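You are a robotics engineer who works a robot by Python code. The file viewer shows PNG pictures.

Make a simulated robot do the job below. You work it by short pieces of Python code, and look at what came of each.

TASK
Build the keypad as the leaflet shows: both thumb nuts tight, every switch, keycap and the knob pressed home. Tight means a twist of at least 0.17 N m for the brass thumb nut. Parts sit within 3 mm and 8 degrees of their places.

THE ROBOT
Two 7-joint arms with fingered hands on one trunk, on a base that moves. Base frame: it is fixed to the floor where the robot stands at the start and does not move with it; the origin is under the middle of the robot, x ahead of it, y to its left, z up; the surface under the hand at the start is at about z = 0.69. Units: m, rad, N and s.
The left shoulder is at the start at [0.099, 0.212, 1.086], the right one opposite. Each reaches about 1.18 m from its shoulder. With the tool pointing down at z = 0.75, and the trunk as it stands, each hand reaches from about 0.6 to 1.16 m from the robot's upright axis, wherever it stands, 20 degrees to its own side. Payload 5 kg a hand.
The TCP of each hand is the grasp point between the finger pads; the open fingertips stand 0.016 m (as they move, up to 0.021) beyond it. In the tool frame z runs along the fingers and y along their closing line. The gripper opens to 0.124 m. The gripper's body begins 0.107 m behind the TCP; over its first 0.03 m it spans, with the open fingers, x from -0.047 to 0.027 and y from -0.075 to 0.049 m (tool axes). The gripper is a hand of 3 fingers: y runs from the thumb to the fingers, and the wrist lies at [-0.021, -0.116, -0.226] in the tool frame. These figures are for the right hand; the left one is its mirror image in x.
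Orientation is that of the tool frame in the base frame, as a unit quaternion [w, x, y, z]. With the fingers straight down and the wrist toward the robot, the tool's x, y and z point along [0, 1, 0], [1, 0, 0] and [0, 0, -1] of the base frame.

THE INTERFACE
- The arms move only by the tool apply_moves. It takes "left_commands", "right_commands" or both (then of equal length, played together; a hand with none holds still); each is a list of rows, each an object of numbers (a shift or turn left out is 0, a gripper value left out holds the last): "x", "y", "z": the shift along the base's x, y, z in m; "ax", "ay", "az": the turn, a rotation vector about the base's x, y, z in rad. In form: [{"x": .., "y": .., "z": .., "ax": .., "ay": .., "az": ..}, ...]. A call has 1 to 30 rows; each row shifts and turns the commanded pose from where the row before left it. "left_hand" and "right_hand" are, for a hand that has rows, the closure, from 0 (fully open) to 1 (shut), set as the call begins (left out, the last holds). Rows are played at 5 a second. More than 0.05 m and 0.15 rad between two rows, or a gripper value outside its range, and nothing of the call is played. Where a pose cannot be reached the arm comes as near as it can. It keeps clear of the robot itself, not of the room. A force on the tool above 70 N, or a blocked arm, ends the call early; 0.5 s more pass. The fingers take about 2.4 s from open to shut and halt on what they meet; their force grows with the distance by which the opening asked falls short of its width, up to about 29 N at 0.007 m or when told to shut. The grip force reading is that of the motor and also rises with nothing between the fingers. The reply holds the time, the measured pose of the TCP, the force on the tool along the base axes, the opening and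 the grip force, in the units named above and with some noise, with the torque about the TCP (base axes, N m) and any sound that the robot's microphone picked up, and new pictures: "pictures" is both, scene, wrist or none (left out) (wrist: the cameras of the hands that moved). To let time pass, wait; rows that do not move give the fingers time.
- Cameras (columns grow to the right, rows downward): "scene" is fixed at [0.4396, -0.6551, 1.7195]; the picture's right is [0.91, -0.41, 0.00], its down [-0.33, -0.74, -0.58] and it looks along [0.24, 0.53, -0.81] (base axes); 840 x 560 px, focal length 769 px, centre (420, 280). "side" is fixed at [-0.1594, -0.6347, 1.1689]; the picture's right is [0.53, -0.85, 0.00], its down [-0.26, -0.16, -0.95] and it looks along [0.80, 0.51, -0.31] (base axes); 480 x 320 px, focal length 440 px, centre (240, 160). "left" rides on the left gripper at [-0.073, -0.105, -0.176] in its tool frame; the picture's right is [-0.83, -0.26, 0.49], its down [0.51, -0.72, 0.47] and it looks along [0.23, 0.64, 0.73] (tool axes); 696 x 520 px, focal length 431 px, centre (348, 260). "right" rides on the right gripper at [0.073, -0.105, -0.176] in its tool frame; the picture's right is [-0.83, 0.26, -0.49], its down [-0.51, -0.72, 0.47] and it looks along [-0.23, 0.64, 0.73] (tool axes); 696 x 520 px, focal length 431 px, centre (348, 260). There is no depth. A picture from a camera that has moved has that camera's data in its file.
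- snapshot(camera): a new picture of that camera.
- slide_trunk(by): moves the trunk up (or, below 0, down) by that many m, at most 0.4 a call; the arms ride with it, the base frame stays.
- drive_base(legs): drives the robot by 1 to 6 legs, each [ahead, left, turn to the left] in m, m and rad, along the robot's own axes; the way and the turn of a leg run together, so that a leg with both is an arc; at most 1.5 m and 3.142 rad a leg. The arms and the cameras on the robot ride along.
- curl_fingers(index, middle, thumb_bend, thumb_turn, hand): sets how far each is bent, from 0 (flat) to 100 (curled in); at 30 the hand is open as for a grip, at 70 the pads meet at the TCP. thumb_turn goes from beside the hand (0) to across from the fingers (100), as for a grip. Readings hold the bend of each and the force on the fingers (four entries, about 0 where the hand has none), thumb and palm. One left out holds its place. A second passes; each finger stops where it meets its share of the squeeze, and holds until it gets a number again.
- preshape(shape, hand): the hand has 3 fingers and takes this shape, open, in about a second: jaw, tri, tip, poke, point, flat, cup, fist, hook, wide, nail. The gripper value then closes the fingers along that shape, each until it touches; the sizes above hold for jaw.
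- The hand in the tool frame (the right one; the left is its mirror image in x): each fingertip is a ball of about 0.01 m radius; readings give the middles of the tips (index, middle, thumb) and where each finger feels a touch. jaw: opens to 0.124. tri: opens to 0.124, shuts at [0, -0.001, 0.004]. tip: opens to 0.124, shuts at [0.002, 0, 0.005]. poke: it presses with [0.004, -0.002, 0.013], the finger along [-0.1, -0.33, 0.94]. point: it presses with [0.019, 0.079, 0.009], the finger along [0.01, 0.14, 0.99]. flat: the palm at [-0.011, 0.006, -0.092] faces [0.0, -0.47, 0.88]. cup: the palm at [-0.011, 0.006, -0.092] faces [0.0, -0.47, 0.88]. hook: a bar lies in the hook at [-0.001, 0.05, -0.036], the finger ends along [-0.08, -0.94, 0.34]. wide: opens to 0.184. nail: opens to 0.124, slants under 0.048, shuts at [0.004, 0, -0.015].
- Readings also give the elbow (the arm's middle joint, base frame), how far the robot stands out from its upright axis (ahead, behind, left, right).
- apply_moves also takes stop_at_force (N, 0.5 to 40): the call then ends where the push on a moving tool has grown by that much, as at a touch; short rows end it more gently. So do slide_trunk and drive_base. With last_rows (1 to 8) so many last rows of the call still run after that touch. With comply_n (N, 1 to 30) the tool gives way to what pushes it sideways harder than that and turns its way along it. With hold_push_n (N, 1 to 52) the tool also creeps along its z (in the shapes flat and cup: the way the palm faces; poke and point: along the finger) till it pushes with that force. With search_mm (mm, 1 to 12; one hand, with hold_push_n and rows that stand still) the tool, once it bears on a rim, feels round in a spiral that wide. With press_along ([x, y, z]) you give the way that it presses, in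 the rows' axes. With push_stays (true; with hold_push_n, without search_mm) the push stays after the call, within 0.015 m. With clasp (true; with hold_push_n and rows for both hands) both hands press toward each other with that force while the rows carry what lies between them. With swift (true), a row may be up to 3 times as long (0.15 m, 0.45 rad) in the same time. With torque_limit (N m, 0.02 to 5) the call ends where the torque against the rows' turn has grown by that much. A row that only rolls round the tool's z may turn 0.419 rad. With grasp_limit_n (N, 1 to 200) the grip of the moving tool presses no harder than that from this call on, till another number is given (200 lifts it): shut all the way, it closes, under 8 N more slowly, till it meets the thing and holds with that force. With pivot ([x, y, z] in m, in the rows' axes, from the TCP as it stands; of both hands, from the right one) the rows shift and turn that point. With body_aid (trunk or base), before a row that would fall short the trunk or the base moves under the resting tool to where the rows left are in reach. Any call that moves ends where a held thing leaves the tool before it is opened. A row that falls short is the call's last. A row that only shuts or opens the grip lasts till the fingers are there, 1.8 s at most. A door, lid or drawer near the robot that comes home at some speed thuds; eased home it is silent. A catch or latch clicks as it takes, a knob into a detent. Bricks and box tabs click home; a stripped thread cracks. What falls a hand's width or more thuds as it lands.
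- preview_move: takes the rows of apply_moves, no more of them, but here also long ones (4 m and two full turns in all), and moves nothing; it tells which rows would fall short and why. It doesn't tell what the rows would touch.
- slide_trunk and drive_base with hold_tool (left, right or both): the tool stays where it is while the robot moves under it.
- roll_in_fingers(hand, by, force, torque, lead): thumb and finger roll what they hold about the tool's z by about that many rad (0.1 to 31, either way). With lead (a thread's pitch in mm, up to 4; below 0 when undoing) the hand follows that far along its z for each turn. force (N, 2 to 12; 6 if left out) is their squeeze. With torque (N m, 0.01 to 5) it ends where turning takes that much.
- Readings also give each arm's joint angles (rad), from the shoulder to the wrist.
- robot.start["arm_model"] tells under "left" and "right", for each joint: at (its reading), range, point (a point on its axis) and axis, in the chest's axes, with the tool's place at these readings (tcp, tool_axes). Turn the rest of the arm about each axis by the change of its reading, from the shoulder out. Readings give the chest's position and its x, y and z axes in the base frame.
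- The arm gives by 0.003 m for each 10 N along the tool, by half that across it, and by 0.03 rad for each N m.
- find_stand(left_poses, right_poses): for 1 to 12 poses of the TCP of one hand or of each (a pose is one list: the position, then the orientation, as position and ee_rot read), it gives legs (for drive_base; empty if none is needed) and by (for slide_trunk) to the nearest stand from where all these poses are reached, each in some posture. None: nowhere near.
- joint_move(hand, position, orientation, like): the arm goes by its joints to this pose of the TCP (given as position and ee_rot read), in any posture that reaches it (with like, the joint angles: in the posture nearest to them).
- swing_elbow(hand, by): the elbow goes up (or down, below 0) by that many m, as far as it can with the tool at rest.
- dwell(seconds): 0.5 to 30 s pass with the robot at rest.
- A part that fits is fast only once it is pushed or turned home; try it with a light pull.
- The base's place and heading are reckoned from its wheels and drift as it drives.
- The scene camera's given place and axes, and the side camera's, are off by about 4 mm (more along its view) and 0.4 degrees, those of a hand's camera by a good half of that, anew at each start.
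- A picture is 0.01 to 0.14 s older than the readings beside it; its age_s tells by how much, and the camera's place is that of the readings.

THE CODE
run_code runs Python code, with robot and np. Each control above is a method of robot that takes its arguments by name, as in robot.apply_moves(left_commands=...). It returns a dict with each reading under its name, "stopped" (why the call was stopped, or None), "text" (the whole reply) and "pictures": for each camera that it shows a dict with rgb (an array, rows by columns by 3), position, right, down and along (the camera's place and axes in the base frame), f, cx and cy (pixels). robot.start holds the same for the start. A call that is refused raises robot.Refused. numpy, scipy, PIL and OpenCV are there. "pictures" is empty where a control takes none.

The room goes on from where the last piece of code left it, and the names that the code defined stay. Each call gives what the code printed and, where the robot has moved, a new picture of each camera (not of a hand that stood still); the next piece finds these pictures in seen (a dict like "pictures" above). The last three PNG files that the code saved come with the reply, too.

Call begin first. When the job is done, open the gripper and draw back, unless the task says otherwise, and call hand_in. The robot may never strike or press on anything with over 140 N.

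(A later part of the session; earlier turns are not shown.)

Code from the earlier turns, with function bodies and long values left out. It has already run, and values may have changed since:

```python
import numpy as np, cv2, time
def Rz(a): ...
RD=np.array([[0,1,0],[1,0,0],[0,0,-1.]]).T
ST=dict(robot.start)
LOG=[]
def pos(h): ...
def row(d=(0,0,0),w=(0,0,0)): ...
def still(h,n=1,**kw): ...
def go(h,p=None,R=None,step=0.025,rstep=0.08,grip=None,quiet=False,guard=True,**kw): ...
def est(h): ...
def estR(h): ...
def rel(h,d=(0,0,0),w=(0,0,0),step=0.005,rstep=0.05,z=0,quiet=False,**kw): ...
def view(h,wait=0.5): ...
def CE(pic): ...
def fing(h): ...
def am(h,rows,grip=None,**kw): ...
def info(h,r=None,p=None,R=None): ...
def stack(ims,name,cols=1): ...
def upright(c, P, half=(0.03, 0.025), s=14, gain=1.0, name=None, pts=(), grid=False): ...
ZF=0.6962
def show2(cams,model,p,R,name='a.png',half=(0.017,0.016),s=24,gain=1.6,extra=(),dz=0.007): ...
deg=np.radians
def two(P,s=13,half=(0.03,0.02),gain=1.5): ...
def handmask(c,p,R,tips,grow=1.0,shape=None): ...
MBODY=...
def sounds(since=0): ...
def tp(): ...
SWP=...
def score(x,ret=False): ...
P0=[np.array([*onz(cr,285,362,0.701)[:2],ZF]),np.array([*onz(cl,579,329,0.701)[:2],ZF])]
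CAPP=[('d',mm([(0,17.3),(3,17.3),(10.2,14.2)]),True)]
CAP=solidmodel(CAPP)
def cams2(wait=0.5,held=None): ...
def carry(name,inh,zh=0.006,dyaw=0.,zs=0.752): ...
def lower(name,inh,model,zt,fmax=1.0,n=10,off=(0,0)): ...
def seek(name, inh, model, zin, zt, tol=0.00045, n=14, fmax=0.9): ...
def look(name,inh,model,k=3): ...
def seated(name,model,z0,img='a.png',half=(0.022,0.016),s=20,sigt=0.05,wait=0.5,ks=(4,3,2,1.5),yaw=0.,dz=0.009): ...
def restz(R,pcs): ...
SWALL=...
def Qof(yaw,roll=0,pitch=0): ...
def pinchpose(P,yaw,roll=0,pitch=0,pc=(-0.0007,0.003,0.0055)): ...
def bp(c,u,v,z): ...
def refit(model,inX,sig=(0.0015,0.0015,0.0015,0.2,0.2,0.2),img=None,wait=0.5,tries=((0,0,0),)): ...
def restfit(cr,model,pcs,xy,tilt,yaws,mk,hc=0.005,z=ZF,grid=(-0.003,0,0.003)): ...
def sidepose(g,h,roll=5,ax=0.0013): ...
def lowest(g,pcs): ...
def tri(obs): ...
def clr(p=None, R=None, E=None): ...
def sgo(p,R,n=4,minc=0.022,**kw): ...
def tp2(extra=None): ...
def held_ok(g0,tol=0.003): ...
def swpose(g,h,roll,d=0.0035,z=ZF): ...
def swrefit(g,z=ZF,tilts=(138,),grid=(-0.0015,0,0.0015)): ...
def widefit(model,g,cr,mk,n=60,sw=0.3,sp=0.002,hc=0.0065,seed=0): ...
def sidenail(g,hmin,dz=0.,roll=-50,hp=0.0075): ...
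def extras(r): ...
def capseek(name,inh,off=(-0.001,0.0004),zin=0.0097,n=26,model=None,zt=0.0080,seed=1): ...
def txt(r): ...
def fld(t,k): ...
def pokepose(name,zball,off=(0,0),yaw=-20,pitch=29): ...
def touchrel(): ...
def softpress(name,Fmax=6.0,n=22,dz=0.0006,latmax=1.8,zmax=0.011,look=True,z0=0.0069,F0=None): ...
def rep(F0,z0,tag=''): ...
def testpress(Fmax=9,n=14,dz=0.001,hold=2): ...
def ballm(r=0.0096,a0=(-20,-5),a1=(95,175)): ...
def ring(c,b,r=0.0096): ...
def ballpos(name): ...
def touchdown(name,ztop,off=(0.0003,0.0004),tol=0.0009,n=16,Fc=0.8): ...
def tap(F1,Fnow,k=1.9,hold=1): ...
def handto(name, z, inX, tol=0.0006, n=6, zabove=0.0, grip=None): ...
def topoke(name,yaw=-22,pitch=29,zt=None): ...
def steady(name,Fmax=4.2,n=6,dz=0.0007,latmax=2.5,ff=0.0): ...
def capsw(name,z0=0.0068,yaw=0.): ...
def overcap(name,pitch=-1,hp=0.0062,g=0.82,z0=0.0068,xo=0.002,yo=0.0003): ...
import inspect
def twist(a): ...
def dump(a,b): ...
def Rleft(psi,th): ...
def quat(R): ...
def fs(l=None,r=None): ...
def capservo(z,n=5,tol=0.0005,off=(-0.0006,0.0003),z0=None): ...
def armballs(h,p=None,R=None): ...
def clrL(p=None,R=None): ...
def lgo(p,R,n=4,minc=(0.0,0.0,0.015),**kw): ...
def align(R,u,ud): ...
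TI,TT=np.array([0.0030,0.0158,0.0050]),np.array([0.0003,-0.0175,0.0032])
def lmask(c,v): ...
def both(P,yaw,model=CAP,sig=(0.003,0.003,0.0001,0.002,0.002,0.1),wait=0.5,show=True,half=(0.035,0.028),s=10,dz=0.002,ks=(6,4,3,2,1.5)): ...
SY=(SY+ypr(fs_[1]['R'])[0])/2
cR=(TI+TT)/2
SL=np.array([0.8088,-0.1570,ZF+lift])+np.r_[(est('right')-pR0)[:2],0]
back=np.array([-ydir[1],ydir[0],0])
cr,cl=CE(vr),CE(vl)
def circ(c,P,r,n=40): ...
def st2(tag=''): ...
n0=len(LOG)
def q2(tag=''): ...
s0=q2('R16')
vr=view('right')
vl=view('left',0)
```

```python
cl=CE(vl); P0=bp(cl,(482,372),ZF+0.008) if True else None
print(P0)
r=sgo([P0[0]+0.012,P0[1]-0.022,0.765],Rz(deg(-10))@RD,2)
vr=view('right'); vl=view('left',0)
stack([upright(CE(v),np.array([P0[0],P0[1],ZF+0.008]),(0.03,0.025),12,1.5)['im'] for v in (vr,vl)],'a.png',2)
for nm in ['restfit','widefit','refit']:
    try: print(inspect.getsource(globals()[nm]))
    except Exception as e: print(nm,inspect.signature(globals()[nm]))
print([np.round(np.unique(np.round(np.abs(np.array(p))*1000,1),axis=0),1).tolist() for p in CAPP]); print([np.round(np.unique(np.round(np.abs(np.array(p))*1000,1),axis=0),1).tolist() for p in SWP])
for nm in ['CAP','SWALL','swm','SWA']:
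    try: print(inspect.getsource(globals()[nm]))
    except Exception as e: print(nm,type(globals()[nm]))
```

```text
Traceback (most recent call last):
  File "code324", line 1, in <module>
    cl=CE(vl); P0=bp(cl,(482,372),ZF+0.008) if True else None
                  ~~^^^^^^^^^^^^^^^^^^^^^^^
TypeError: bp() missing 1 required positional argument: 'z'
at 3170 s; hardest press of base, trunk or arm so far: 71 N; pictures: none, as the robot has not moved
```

```python
cl=CE(vl); P0=bp(cl,482,372,ZF+0.008)
print(P0)
r=sgo([P0[0]+0.012,P0[1]-0.022,0.765],Rz(deg(-10))@RD,2)
vr=view('right'); vl=view('left',0)
stack([upright(CE(v),np.array([P0[0],P0[1],ZF+0.008]),(0.03,0.025),12,1.5)['im'] for v in (vr,vl)],'a.png',2)
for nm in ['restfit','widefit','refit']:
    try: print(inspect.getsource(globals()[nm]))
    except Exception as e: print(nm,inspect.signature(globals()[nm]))
print([np.round(np.unique(np.round(np.abs(np.array(p))*1000,1),axis=0),1).tolist() for p in CAPP]); print([np.round(np.unique(np.round(np.abs(np.array(p))*1000,1),axis=0),1).tolist() for p in SWP])
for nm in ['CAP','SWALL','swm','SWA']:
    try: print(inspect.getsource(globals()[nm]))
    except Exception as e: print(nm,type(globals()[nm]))
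```

```text
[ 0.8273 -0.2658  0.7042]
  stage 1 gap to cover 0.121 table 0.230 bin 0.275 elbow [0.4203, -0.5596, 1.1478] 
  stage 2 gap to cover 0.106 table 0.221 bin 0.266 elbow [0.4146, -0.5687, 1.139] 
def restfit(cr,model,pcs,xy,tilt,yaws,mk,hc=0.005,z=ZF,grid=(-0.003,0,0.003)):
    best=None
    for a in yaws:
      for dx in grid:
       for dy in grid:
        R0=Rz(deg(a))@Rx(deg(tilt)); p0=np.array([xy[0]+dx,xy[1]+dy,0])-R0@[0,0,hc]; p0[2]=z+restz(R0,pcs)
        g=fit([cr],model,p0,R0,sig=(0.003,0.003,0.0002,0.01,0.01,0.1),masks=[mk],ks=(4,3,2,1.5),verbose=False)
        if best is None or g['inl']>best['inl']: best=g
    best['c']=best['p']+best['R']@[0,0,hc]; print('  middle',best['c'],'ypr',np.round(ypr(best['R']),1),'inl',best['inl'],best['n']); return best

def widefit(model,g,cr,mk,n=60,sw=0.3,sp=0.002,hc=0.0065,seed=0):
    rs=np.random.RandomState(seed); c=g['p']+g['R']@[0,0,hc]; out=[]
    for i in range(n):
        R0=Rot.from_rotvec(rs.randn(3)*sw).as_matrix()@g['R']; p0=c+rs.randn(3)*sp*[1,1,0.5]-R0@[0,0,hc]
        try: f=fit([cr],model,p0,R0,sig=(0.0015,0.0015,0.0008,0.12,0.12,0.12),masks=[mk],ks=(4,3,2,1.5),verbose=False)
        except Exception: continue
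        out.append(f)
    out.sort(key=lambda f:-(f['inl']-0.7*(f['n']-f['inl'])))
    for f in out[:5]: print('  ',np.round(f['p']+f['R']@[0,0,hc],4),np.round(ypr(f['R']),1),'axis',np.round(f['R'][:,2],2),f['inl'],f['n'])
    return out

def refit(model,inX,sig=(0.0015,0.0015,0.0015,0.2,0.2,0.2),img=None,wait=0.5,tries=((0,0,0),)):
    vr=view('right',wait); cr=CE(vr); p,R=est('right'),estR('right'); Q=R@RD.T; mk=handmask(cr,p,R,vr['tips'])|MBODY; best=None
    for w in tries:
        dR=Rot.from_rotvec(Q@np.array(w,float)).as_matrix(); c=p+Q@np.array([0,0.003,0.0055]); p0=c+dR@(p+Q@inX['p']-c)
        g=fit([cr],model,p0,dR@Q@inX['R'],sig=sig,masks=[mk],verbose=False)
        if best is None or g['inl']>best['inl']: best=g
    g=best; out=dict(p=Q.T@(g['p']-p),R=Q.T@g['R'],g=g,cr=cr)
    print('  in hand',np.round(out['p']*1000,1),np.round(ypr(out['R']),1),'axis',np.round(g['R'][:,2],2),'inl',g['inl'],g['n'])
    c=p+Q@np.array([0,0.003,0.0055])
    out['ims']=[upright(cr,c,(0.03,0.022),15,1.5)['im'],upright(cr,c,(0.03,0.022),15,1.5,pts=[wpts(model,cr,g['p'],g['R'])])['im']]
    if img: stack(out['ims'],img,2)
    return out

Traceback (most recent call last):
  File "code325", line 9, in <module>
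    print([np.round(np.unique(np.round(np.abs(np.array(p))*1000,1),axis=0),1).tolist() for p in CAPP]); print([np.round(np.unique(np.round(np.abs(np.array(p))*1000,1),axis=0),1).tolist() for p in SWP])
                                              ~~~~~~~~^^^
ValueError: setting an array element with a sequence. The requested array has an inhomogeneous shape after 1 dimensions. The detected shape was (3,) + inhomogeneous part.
at 3173 s; hardest press of base, trunk or arm so far: 71 N; pictures: scene, right, side, a.png
```

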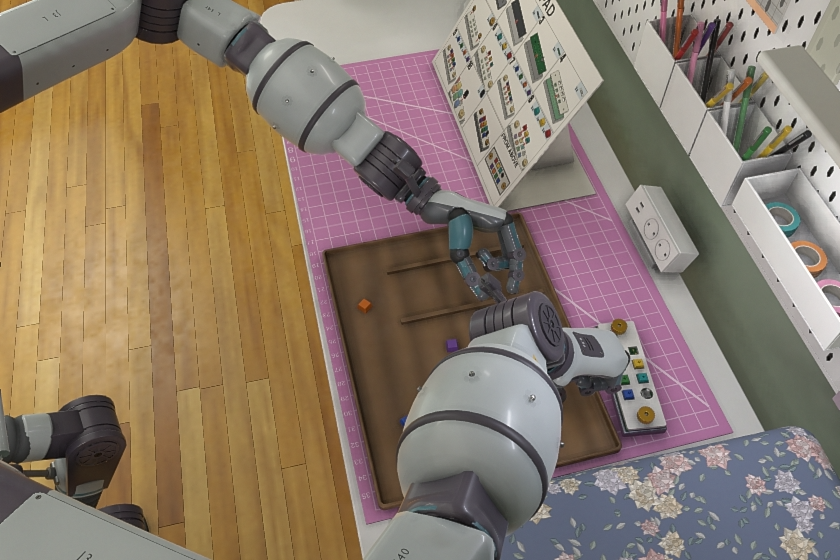

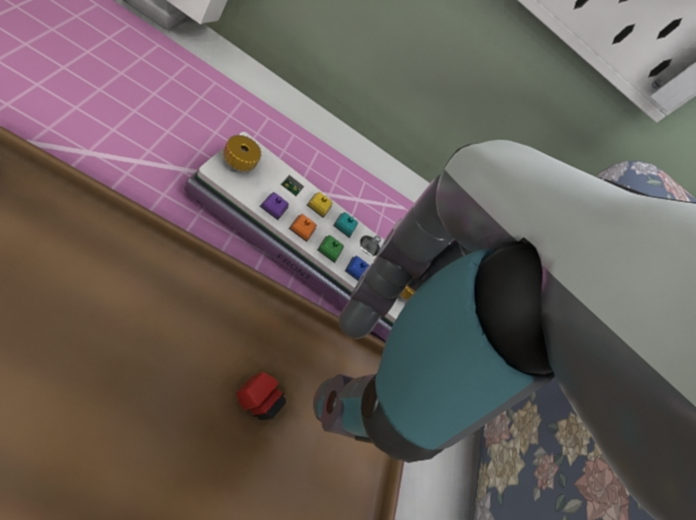

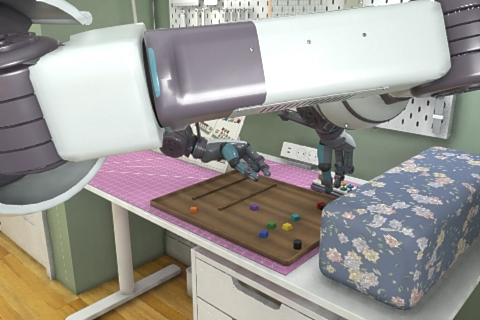

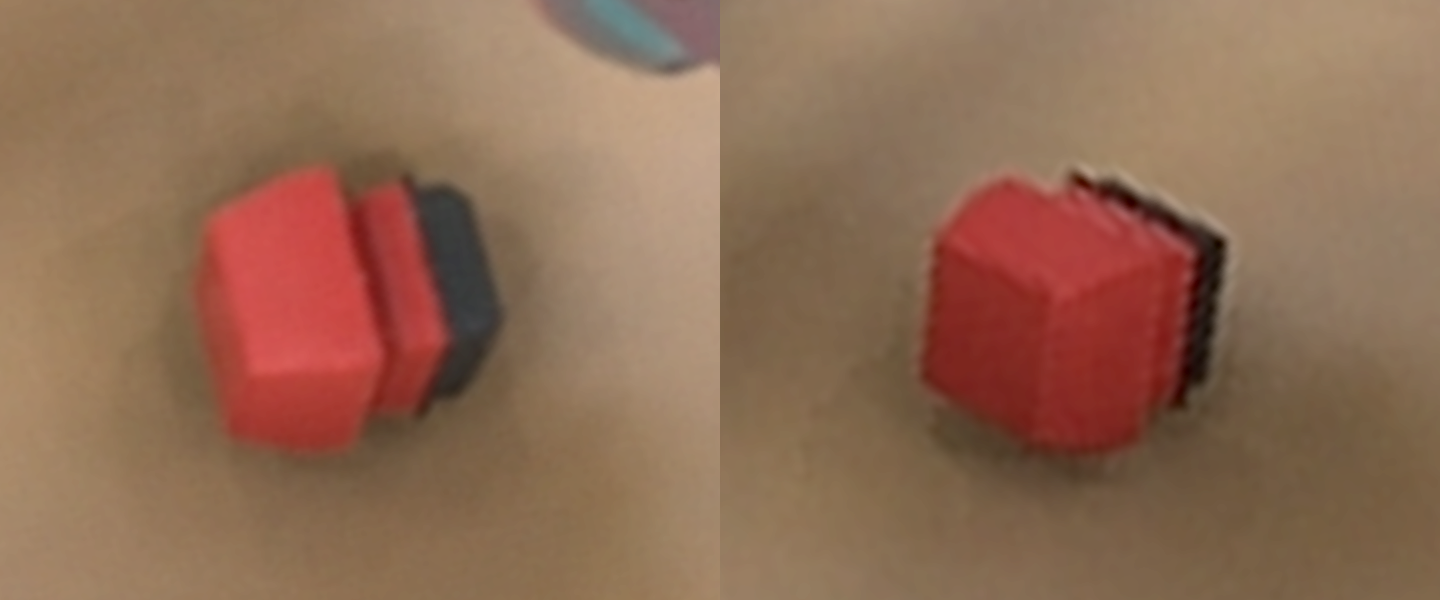

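```python
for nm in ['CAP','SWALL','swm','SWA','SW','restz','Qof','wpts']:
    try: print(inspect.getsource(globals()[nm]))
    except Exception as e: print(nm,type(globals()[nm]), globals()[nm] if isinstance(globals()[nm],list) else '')
print([ (np.array(p[0]).round(4).tolist() if hasattr(p[0],'__len__') else p[0]) for p in CAPP])
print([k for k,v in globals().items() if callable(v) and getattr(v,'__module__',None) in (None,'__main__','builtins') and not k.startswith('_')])
```

```text
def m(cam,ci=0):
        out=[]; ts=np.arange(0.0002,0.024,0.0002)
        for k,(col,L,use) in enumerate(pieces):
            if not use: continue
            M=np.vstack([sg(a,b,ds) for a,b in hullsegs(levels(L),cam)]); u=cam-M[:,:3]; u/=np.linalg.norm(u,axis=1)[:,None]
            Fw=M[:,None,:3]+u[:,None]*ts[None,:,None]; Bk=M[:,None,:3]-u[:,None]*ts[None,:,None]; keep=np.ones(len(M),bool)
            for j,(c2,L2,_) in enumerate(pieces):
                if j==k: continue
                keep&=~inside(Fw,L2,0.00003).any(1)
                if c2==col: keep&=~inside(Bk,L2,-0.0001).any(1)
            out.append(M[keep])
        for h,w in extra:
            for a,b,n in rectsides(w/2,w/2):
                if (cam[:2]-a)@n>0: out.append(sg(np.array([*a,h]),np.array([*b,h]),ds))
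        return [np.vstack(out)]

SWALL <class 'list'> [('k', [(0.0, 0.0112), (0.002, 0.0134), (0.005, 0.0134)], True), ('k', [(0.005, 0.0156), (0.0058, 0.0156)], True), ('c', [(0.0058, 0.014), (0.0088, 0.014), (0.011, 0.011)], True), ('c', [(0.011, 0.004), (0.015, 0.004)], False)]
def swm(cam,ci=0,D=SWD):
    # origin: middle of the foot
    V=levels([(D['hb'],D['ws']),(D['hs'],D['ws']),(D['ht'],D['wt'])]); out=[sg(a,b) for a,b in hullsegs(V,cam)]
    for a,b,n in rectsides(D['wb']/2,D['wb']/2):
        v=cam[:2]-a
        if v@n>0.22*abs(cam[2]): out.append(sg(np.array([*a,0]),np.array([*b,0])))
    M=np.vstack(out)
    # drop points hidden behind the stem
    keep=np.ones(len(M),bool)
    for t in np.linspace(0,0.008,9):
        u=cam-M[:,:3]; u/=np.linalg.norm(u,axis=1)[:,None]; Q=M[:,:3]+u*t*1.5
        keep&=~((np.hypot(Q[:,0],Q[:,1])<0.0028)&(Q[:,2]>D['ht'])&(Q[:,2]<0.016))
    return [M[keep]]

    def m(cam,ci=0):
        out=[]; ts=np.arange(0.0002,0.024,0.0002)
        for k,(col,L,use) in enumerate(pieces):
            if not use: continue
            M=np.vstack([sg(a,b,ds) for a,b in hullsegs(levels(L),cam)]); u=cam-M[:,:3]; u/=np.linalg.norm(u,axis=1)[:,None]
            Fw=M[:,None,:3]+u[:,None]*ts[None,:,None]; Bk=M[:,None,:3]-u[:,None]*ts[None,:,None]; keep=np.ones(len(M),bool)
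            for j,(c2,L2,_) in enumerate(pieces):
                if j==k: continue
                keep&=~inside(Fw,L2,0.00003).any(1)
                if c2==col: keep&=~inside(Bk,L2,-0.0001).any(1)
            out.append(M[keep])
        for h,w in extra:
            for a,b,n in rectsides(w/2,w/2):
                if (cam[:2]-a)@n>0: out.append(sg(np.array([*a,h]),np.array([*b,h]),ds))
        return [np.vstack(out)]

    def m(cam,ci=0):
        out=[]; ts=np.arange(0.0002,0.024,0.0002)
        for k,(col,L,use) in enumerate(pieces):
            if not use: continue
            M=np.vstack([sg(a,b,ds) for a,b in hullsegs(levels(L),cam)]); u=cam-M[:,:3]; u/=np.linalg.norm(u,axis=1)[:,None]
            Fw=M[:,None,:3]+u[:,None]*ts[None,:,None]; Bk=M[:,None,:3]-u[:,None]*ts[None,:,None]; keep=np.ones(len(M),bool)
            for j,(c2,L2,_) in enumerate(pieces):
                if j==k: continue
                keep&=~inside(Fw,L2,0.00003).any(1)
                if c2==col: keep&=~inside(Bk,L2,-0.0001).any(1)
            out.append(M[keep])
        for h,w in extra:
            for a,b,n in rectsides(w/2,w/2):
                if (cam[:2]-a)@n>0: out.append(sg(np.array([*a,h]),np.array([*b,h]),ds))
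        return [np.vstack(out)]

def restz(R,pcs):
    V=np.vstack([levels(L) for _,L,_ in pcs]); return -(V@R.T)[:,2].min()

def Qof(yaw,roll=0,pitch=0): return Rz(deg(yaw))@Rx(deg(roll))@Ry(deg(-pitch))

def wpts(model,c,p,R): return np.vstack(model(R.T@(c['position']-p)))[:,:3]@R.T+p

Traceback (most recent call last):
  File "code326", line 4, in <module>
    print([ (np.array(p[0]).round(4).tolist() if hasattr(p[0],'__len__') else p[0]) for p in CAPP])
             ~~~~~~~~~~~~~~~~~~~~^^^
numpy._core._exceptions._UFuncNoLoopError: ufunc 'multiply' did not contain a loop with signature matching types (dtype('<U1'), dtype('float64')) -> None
at 3173 s; hardest press of base, trunk or arm so far: 71 N; pictures: none, as the robot has not moved
```

```python
print(CAPP,SWP,CAP.__qualname__)
mkmodel=globals()[CAP.__qualname__.split('.')[0]]; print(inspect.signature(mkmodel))
STP=[(c,L,u) for c,L,u in SWALL[:3]]+[(c,[(h+0.0114,w) for h,w in L],u) for c,L,u in CAPP[:1]]
STK=mkmodel(STP)
vr=view('right',0); cr=CE(vr); mk=handmask(cr,est('right'),estR('right'),vr['tips'])|MBODY
best=None
for tilt in (-82,-90):
    g=restfit(cr,STK,STP,(0.827,-0.266),tilt,[-45,-35,-25,-15],mk,hc=0.011,grid=(-0.002,0.002))
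    if best is None or g['inl']>best['inl']: best=g
out=widefit(STK,best,cr,mk,n=25,sw=0.08,sp=0.001,hc=0.011); gS=out[0]
show2([cr,CE(vl)],STK,gS['p'],gS['R'],half=(0.025,0.022),s=14,dz=0)
```

```text
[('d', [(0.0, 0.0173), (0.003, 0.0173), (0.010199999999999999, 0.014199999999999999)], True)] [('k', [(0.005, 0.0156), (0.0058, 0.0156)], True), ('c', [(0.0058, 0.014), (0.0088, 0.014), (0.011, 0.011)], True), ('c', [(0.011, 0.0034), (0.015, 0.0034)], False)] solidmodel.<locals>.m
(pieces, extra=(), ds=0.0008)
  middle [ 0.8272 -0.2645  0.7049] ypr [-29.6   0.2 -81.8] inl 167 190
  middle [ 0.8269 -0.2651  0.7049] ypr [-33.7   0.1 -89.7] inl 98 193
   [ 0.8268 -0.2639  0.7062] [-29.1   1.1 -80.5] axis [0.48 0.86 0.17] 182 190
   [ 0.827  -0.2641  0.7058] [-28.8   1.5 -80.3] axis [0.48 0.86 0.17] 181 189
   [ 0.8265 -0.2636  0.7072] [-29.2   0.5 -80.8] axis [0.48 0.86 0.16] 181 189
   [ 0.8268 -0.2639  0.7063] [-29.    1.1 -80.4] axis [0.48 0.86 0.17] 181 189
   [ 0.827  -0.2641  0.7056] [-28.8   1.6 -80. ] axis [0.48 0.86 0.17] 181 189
at 3173 s; hardest press of base, trunk or arm so far: 71 N; pictures: a.png
```

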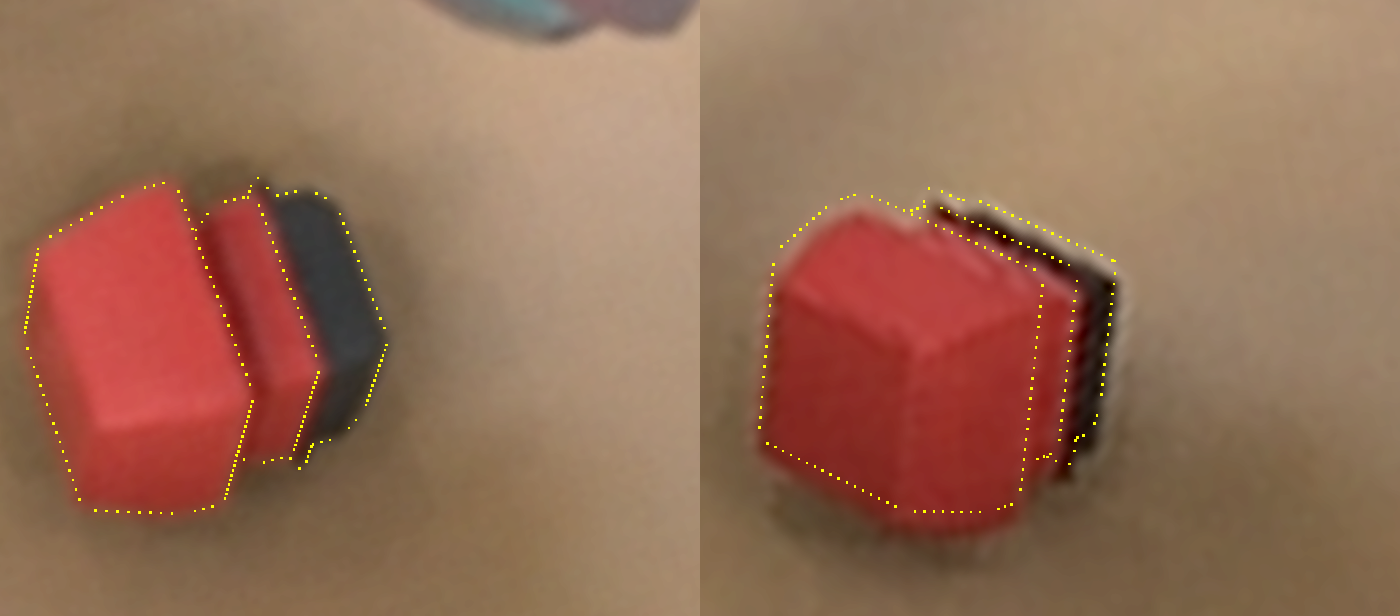

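```python
n0=len(LOG)
r=lgo([0.77,0.085,0.825],estR('left'),3,minc=(0,-0.01,0.02),stop_at_force=4)
def tippose(P,yaw,roll=0,pitch=0):
    Q=Qof(yaw,roll,pitch); R=align(Q@RD,TI-TT,Q[:,0]); return np.asarray(P,float)-R@cR,R
ax=gS['R'][:,2]; cm=np.array([0.8270,-0.2643,0.7050]); PG=cm+ax*0.0028; PG[2]=ZF+0.0122
p,R=tippose(PG+[0,0,0.05],-29,-50)
if r:
    r=sgo(p,R,4,stop_at_force=4); print(clrL())
if r:
    p,R=tippose(PG+[0,0,0.022],-29,-50); r=sgo(p,R,1,stop_at_force=2.5,step=0.005)
vr=view('right'); cr=CE(vr); mk=handmask(cr,est('right'),estR('right'),vr['tips'])|MBODY
g=restfit(cr,STK,STP,cm[:2],-80.5,[-29],mk,hc=0.011,grid=(-0.002,0,0.002))
show2([cr],STK,g['p'],g['R'],half=(0.04,0.03),s=12,dz=0.005); info('right'); print(sounds(n0))
```

```text
stage 1 gap to table 0.069 leaflet 0.041 right arm 0.238 elbow [0.4777, 0.5108, 1.0501]  []
  stage 2 gap to table 0.091 leaflet 0.058 right arm 0.281 elbow [0.4466, 0.5397, 1.1063]  []
  stage 3 gap to table 0.113 leaflet 0.076 right arm 0.328 elbow [0.4131, 0.5691, 1.1471]  []
  stage 1 gap to cover 0.127 table 0.221 bin 0.267 elbow [0.4533, -0.5253, 1.1561] 
  stage 2 gap to cover 0.150 table 0.206 bin 0.263 elbow [0.4938, -0.4683, 1.1649] 
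  stage 3 gap to cover 0.174 table 0.179 bin 0.256 elbow [0.5298, -0.4071, 1.162] 
  stage 4 gap to cover 0.193 table 0.142 bin 0.248 elbow [0.5548, -0.3492, 1.1451] 
(0.113, 0.076, 0.148, array([0.686, 0.308, 0.914]))
  stage 1 gap to cover 0.182 table 0.114 bin 0.257 elbow [0.5605, -0.34, 1.1289] 
  middle [ 0.8274 -0.2687  0.705 ] ypr [-32.8   0.1 -80.4] inl 138 161
R t=3188.5 p=[ 0.8291 -0.2607  0.7335] est=[ 0.8296 -0.2605  0.734 ] F=[-0.1, 0.4, -0.5] T=[0.0, -0.03, -0.01] gap=0.0243 gf=0.1 elz=1.13
[]
at 3189 s; hardest press of base, trunk or arm so far: 71 N; pictures: scene, right, left, side, a.png
```

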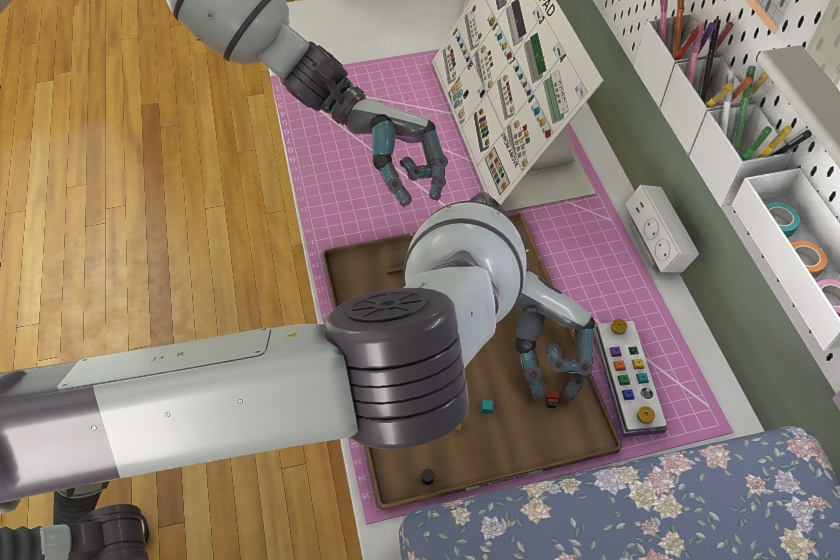

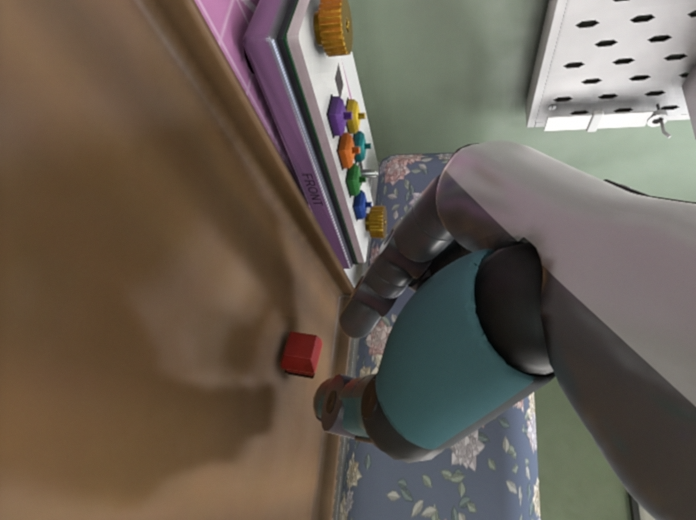

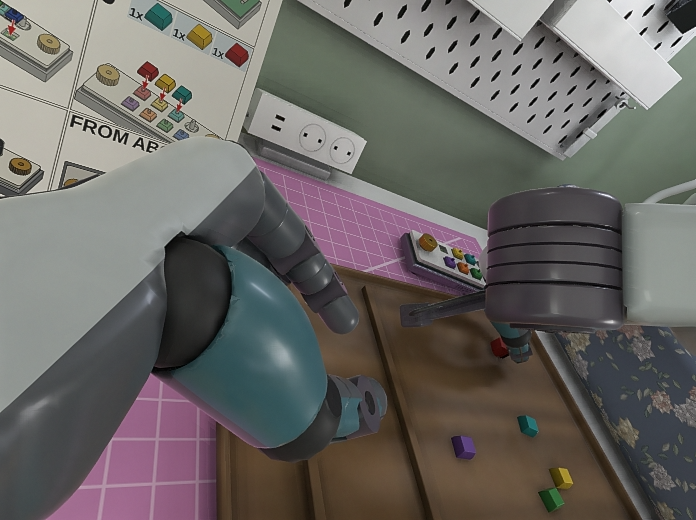

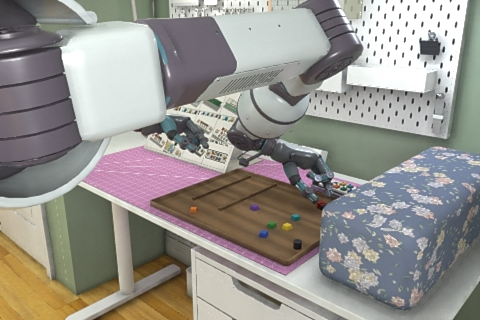

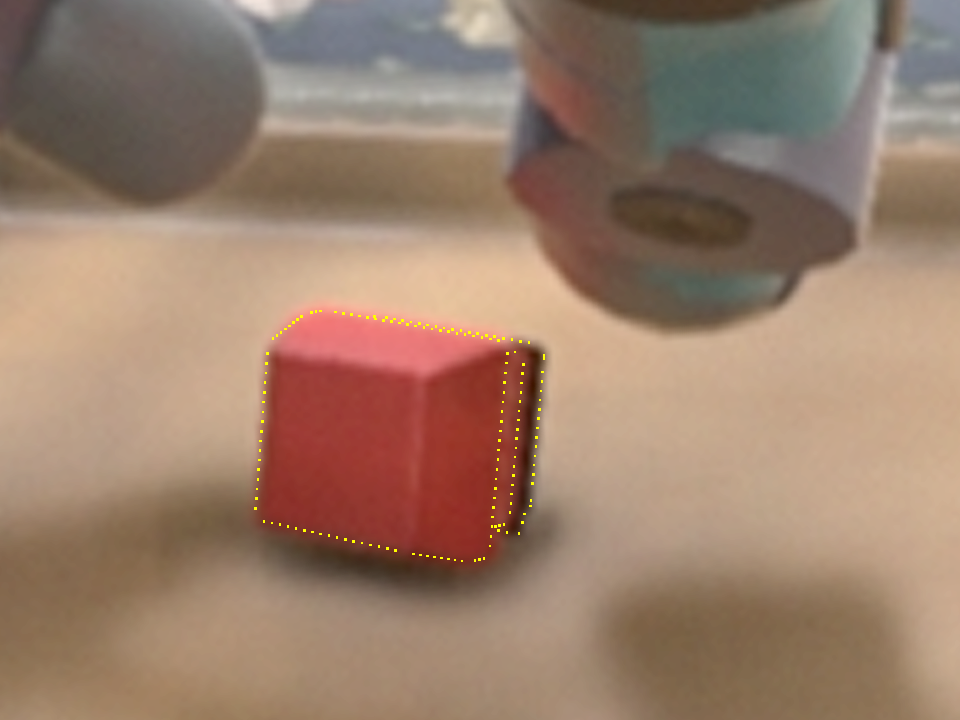

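```python
n0=len(LOG)
p,R=tippose(PG+[0,-0.0005,0.0008],-29.5,-50); r=sgo(p,R,1,stop_at_force=2,step=0.003); info('right'); fing('right')
ims=[upright(CE(view('right')),PG,(0.035,0.025),11,1.5)['im']]
if r and max(ST['right_finger forces'])<0.5:
    still('right',3,grip=0.83); r=still('right',9,grip=1.0,grasp_limit_n=6); fing('right'); print(ST['right_touch'])
    ims.append(upright(CE(view('right')),PG,(0.035,0.025),11,1.5)['im'])
    if min(ST['right_finger forces'][0],ST['right_finger forces'][4])>2:
        Q=estR('right')@RD.T; inS=dict(p=Q.T@(cm-ax*0.011-est('right')),R=Q.T@gS['R'])
        rel('right',(0,0,0.012),step=0.003,quiet=True); fing('right')
        inS=refit(STK,inS,sig=(0.001,0.001,0.001,0.1,0.1,0.1)); ims+=inS['ims']
stack(ims,'a.png',2); print(sounds(n0))
```

```text
R t=3190.8 p=[ 0.8301 -0.2627  0.7138] est=[ 0.8298 -0.2608  0.7138] F=[0.4, -0.1, 0.6] T=[0.0, 0.01, 0.0] gap=0.0255 gf=0.1 elz=1.11 eR=[-0.003, -0.002, -0.001] STOPPED: stopped in row 7 (right hand): the force on the tool changed by as much as was asked |right_touch: [None, None, [0.004, -0.0283, 0.0164]] |hardest press of base, trunk or arm so far: 71 N |stops so far: 1 |stopped in row 7 (right hand): the force on the tool changed by as much as was asked; the commanded pose now lies on the row's line, as far along as the tool got
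  stage 1 gap to cover 0.173 table 0.093 bin 0.265 elbow [0.5625, -0.3356, 1.1107] stopped in row 7 (right hand): the force on the tool changed by as much as was asked; the commanded pose now lies on the row's line, as far along as the tool got
R t=3190.8 p=[ 0.8301 -0.2627  0.7138] est=[ 0.8298 -0.2608  0.7138] F=[0.4, -0.1, 0.6] T=[0.0, 0.01, 0.0] gap=0.0255 gf=0.1 elz=1.11
  tips [[0.0019, 0.0221, 0.0047], [-0.0122, -0.0048, -0.0577], [0.0001, -0.0227, 0.0037]] forces [0.0, 0.0, 0.0, 0.1, 0.5, 0.0] gap 0.0255 gf 0.1
[]
at 3191 s; hardest press of base, trunk or arm so far: 71 N; pictures: scene, right, side, a.png
```

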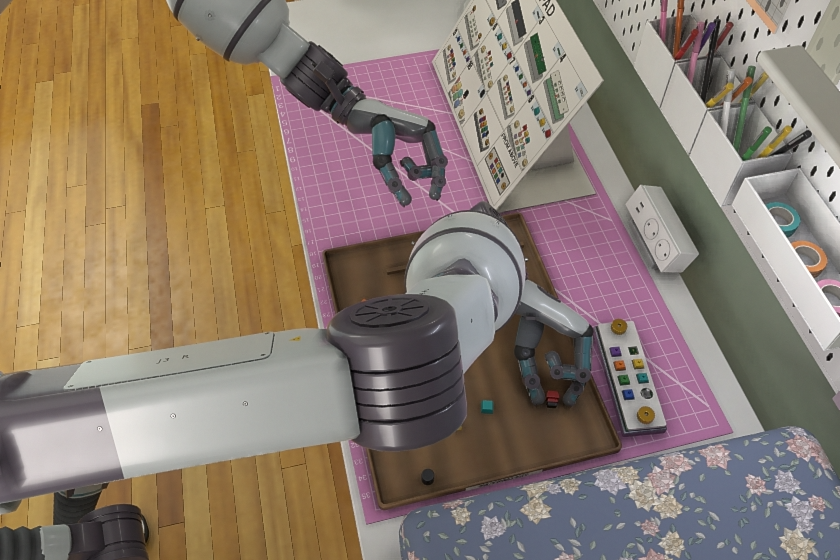

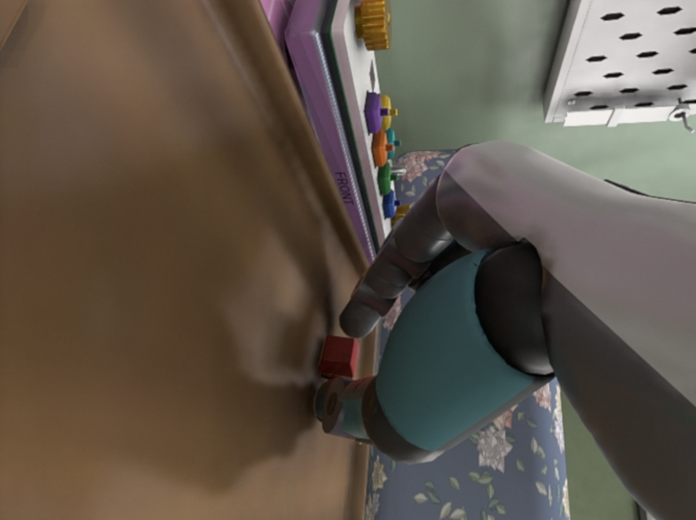

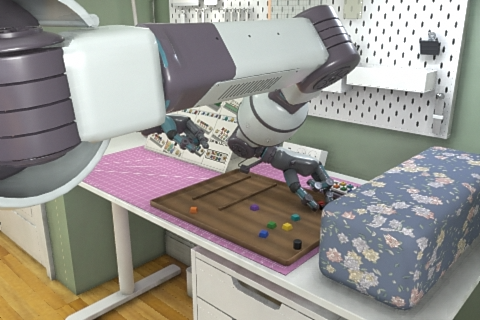

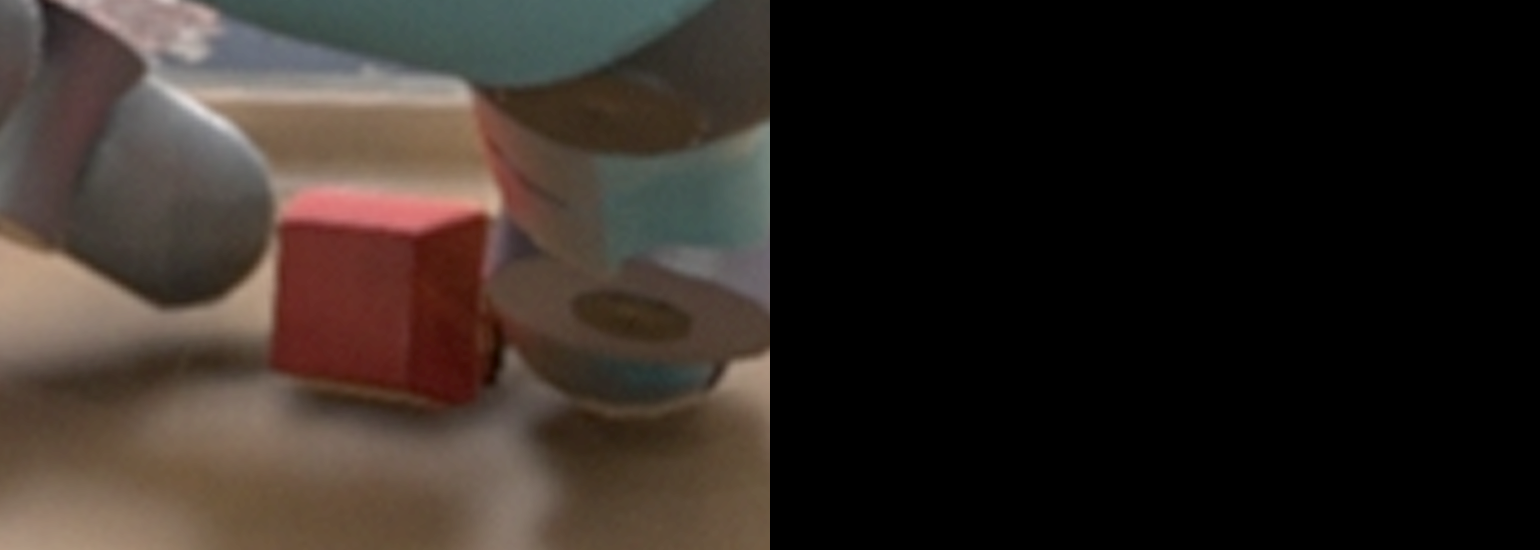

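```python
n0=len(LOG)
am('right',[row((0,0,0.0006)),row()])
still('right',3,grip=0.83); r=still('right',9,grip=1.0,grasp_limit_n=6); fing('right'); print(ST['right_touch'],ST['right_mean force'])
ims=[upright(CE(view('right')),PG,(0.035,0.025),11,1.5)['im']]
if min(ST['right_finger forces'][0],ST['right_finger forces'][4])>2:
    Q=estR('right')@RD.T; inS=dict(p=Q.T@(cm-ax*0.011-est('right')),R=Q.T@gS['R'])
    rel('right',(0,0,0.012),step=0.003,quiet=True); fing('right')
    inS=refit(STK,inS,sig=(0.001,0.001,0.001,0.1,0.1,0.1)); ims+=inS['ims']
stack(ims,'a.png',2); print(sounds(n0))
```

```text
tips [[0.0031, 0.0165, 0.004], [-0.012, -0.0023, -0.0699], [-0.0001, -0.0174, 0.0036]] forces [4.6, 0.1, 0.0, 0.0, 4.6, 0.0] gap 0.0191 gf 6.3
[[0.0019, 0.0098, 0.0042], None, [0.0005, -0.0082, 0.0035]] [-0.03, 0.03, 0.02]
  tips [[0.0031, 0.0165, 0.004], [-0.012, -0.0023, -0.0699], [-0.0001, -0.0174, 0.0036]] forces [4.5, 0.1, 0.0, 0.1, 4.5, 0.1] gap 0.0191 gf 6.2
  in hand [ -1.4   0.5 -19.3] [  4.5   8.  -16.4] axis [0.52 0.76 0.4 ] inl 49 81
[]
at 3198 s; hardest press of base, trunk or arm so far: 71 N; pictures: scene, right, side, a.png
```

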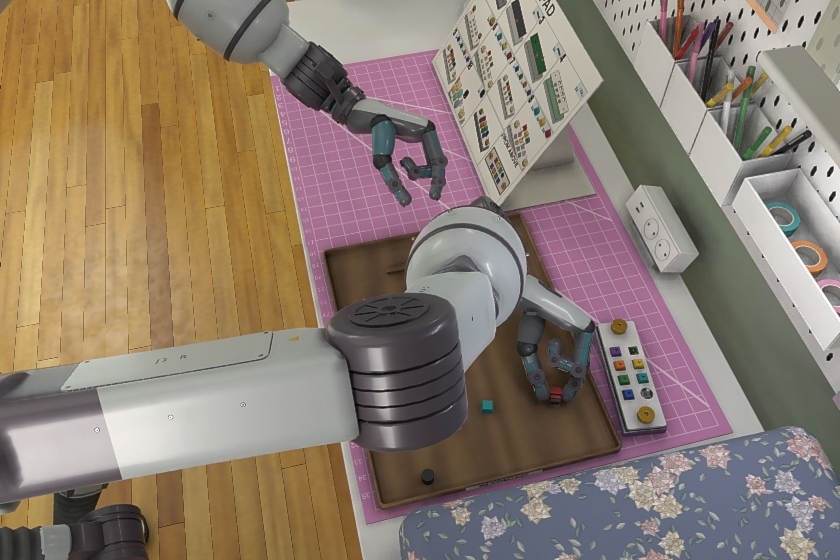

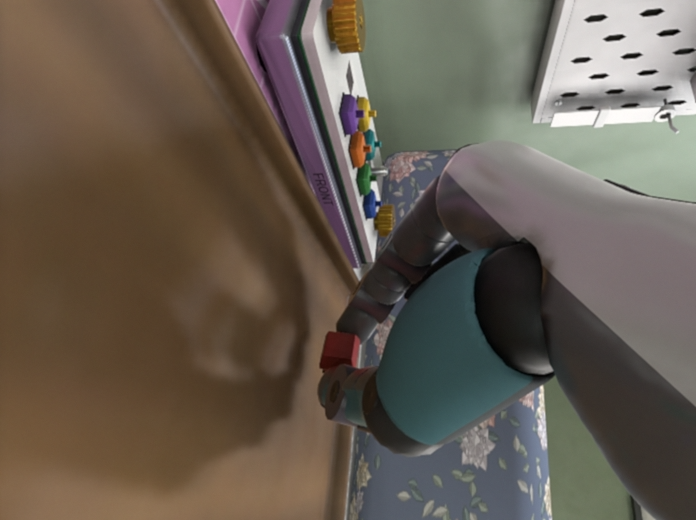

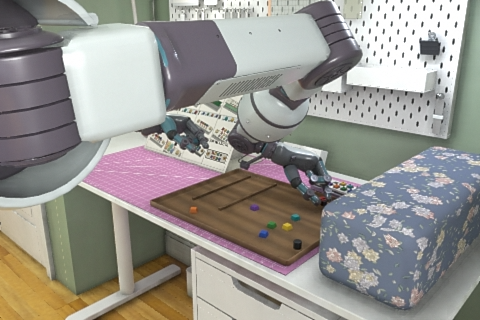

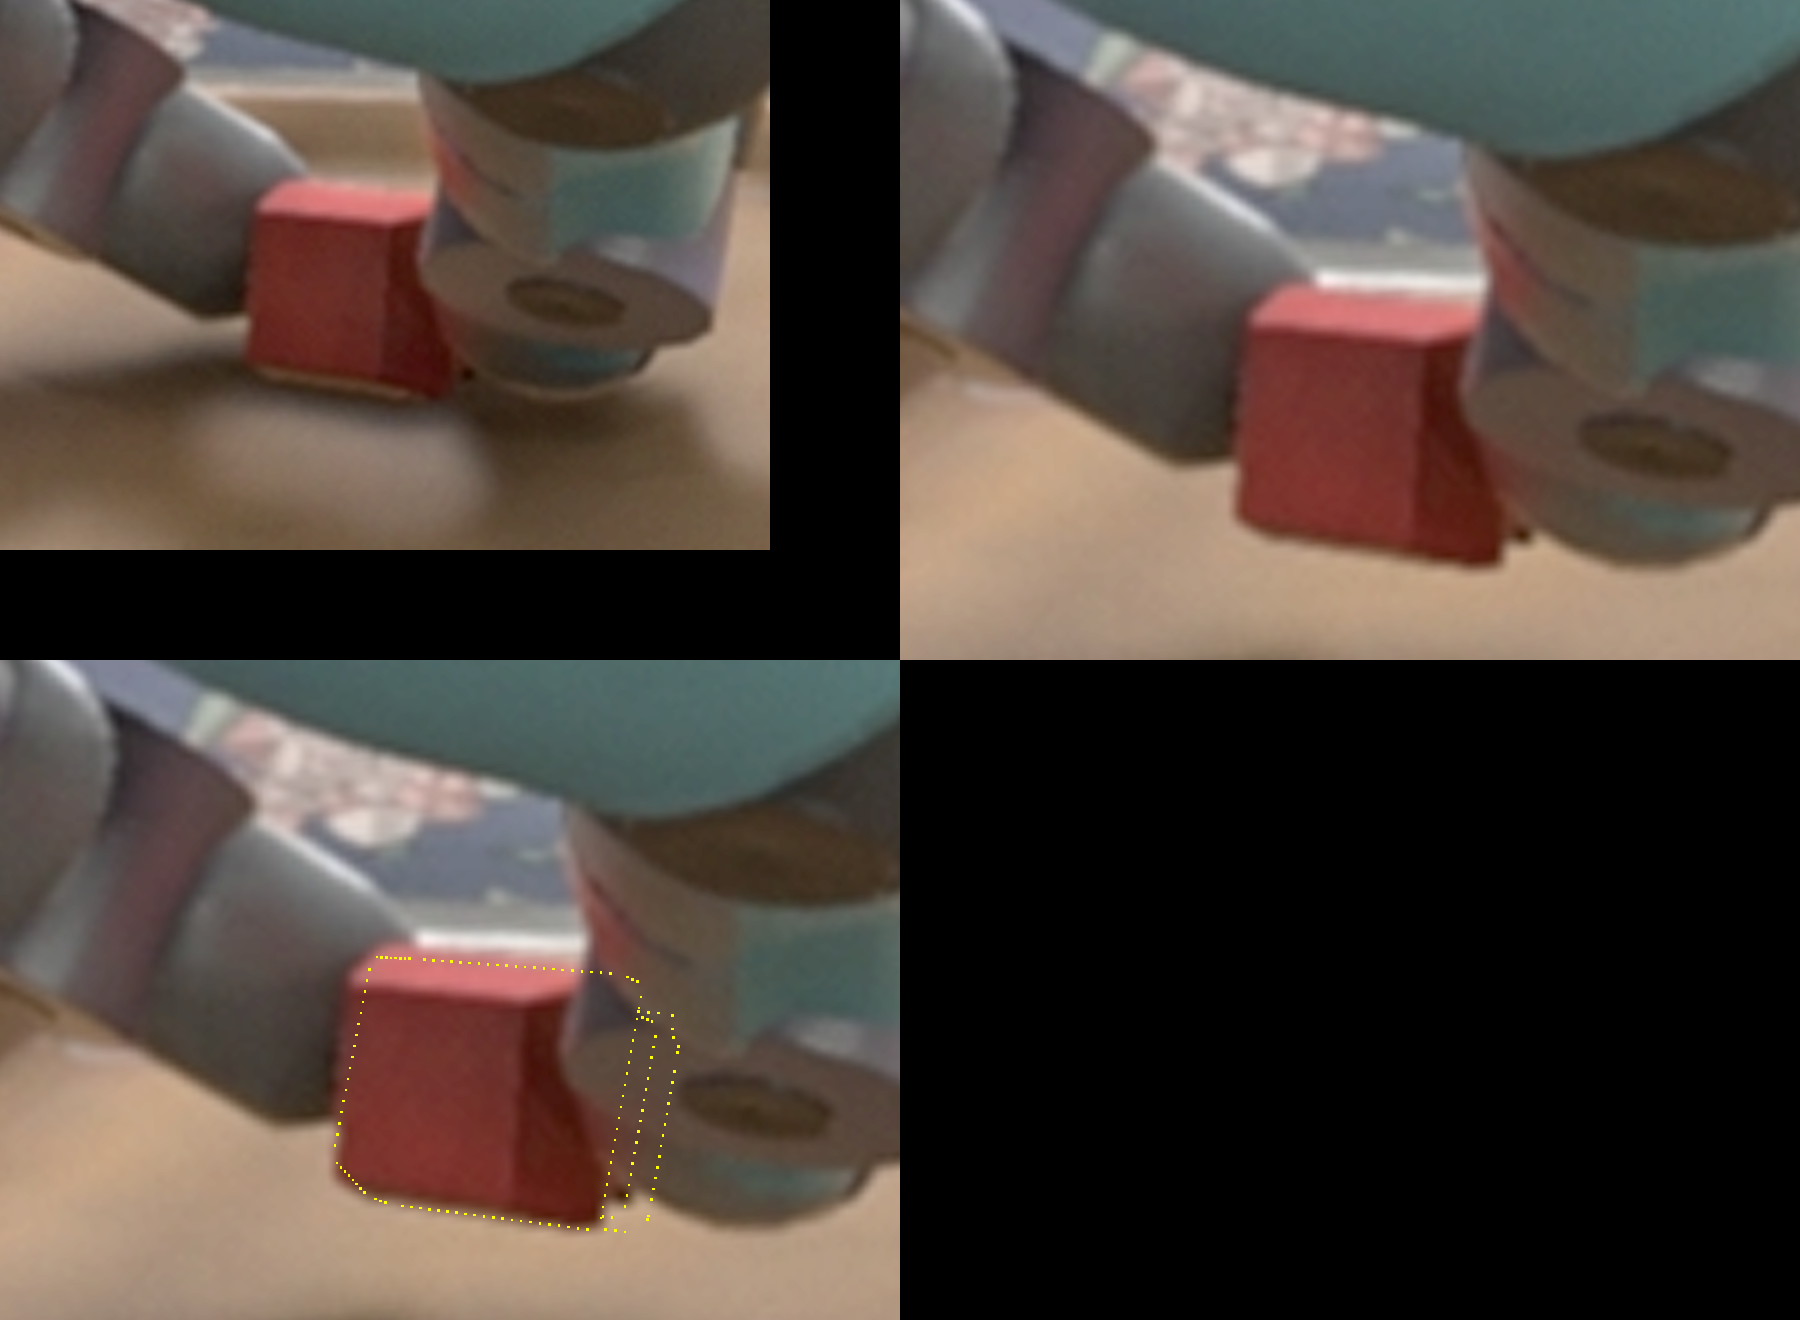

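```python
n0=len(LOG)
def heldt(): 
    ok=min(ST['right_finger forces'][0],ST['right_finger forces'][4])>1.5; print('   ',ST['right_finger forces'][0],ST['right_finger forces'][4],'sep %.4f'%(ST['right_fingertips'][0][1]-ST['right_fingertips'][2][1]),ok); return ok
p,R=tippose([0.815,-0.20,0.735],-20,-15); r=sgo(p,R,3,minc=0.03)
if r and heldt():
    p,R=tippose([0.81,-0.16,0.728],-14,25); r=sgo(p,R,4,minc=0.035)
heldt(); info('right'); print(clr(),clrL(),sounds(n0))
vl=view('left'); vr=view('right',0); stack([upright(CE(v),est('right')-[0,0,0.008],(0.035,0.028),10,1.5)['im'] for v in (vr,vl)],'a.png',2)
```

```text
stage 1 gap to cover 0.171 table 0.140 bin 0.273 elbow [0.544, -0.3817, 1.1357] 
  stage 2 gap to cover 0.162 table 0.167 bin 0.292 elbow [0.5302, -0.4155, 1.1407] 
  stage 3 gap to cover 0.147 table 0.184 bin 0.314 elbow [0.506, -0.4603, 1.1382] 
    4.5 4.5 sep 0.0339 True
  stage 1 gap to cover 0.126 table 0.188 bin 0.322 elbow [0.4841, -0.495, 1.126] 
  stage 2 gap to cover 0.103 table 0.185 bin 0.329 elbow [0.4637, -0.5243, 1.1137] 
  stage 3 gap to cover 0.077 table 0.173 bin 0.336 elbow [0.4391, -0.548, 1.0947] 
  stage 4 gap to cover 0.051 table 0.155 bin 0.343 elbow [0.4178, -0.5682, 1.0773] 
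    4.6 4.6 sep 0.0339 True
R t=3206.0 p=[ 0.8124 -0.1627  0.7311] est=[ 0.8105 -0.1631  0.7311] F=[-0.8, -0.3, 0.9] T=[-0.01, 0.0, 0.01] gap=0.0191 gf=5.7 elz=1.08
(np.float64(0.051), np.float64(0.155), np.float64(0.343), array([ 0.66 , -0.231,  0.925])) (0.113, 0.076, 0.27, array([0.686, 0.308, 0.914])) []
at 3206 s; hardest press of base, trunk or arm so far: 71 N; pictures: scene, right, side, a.png
```

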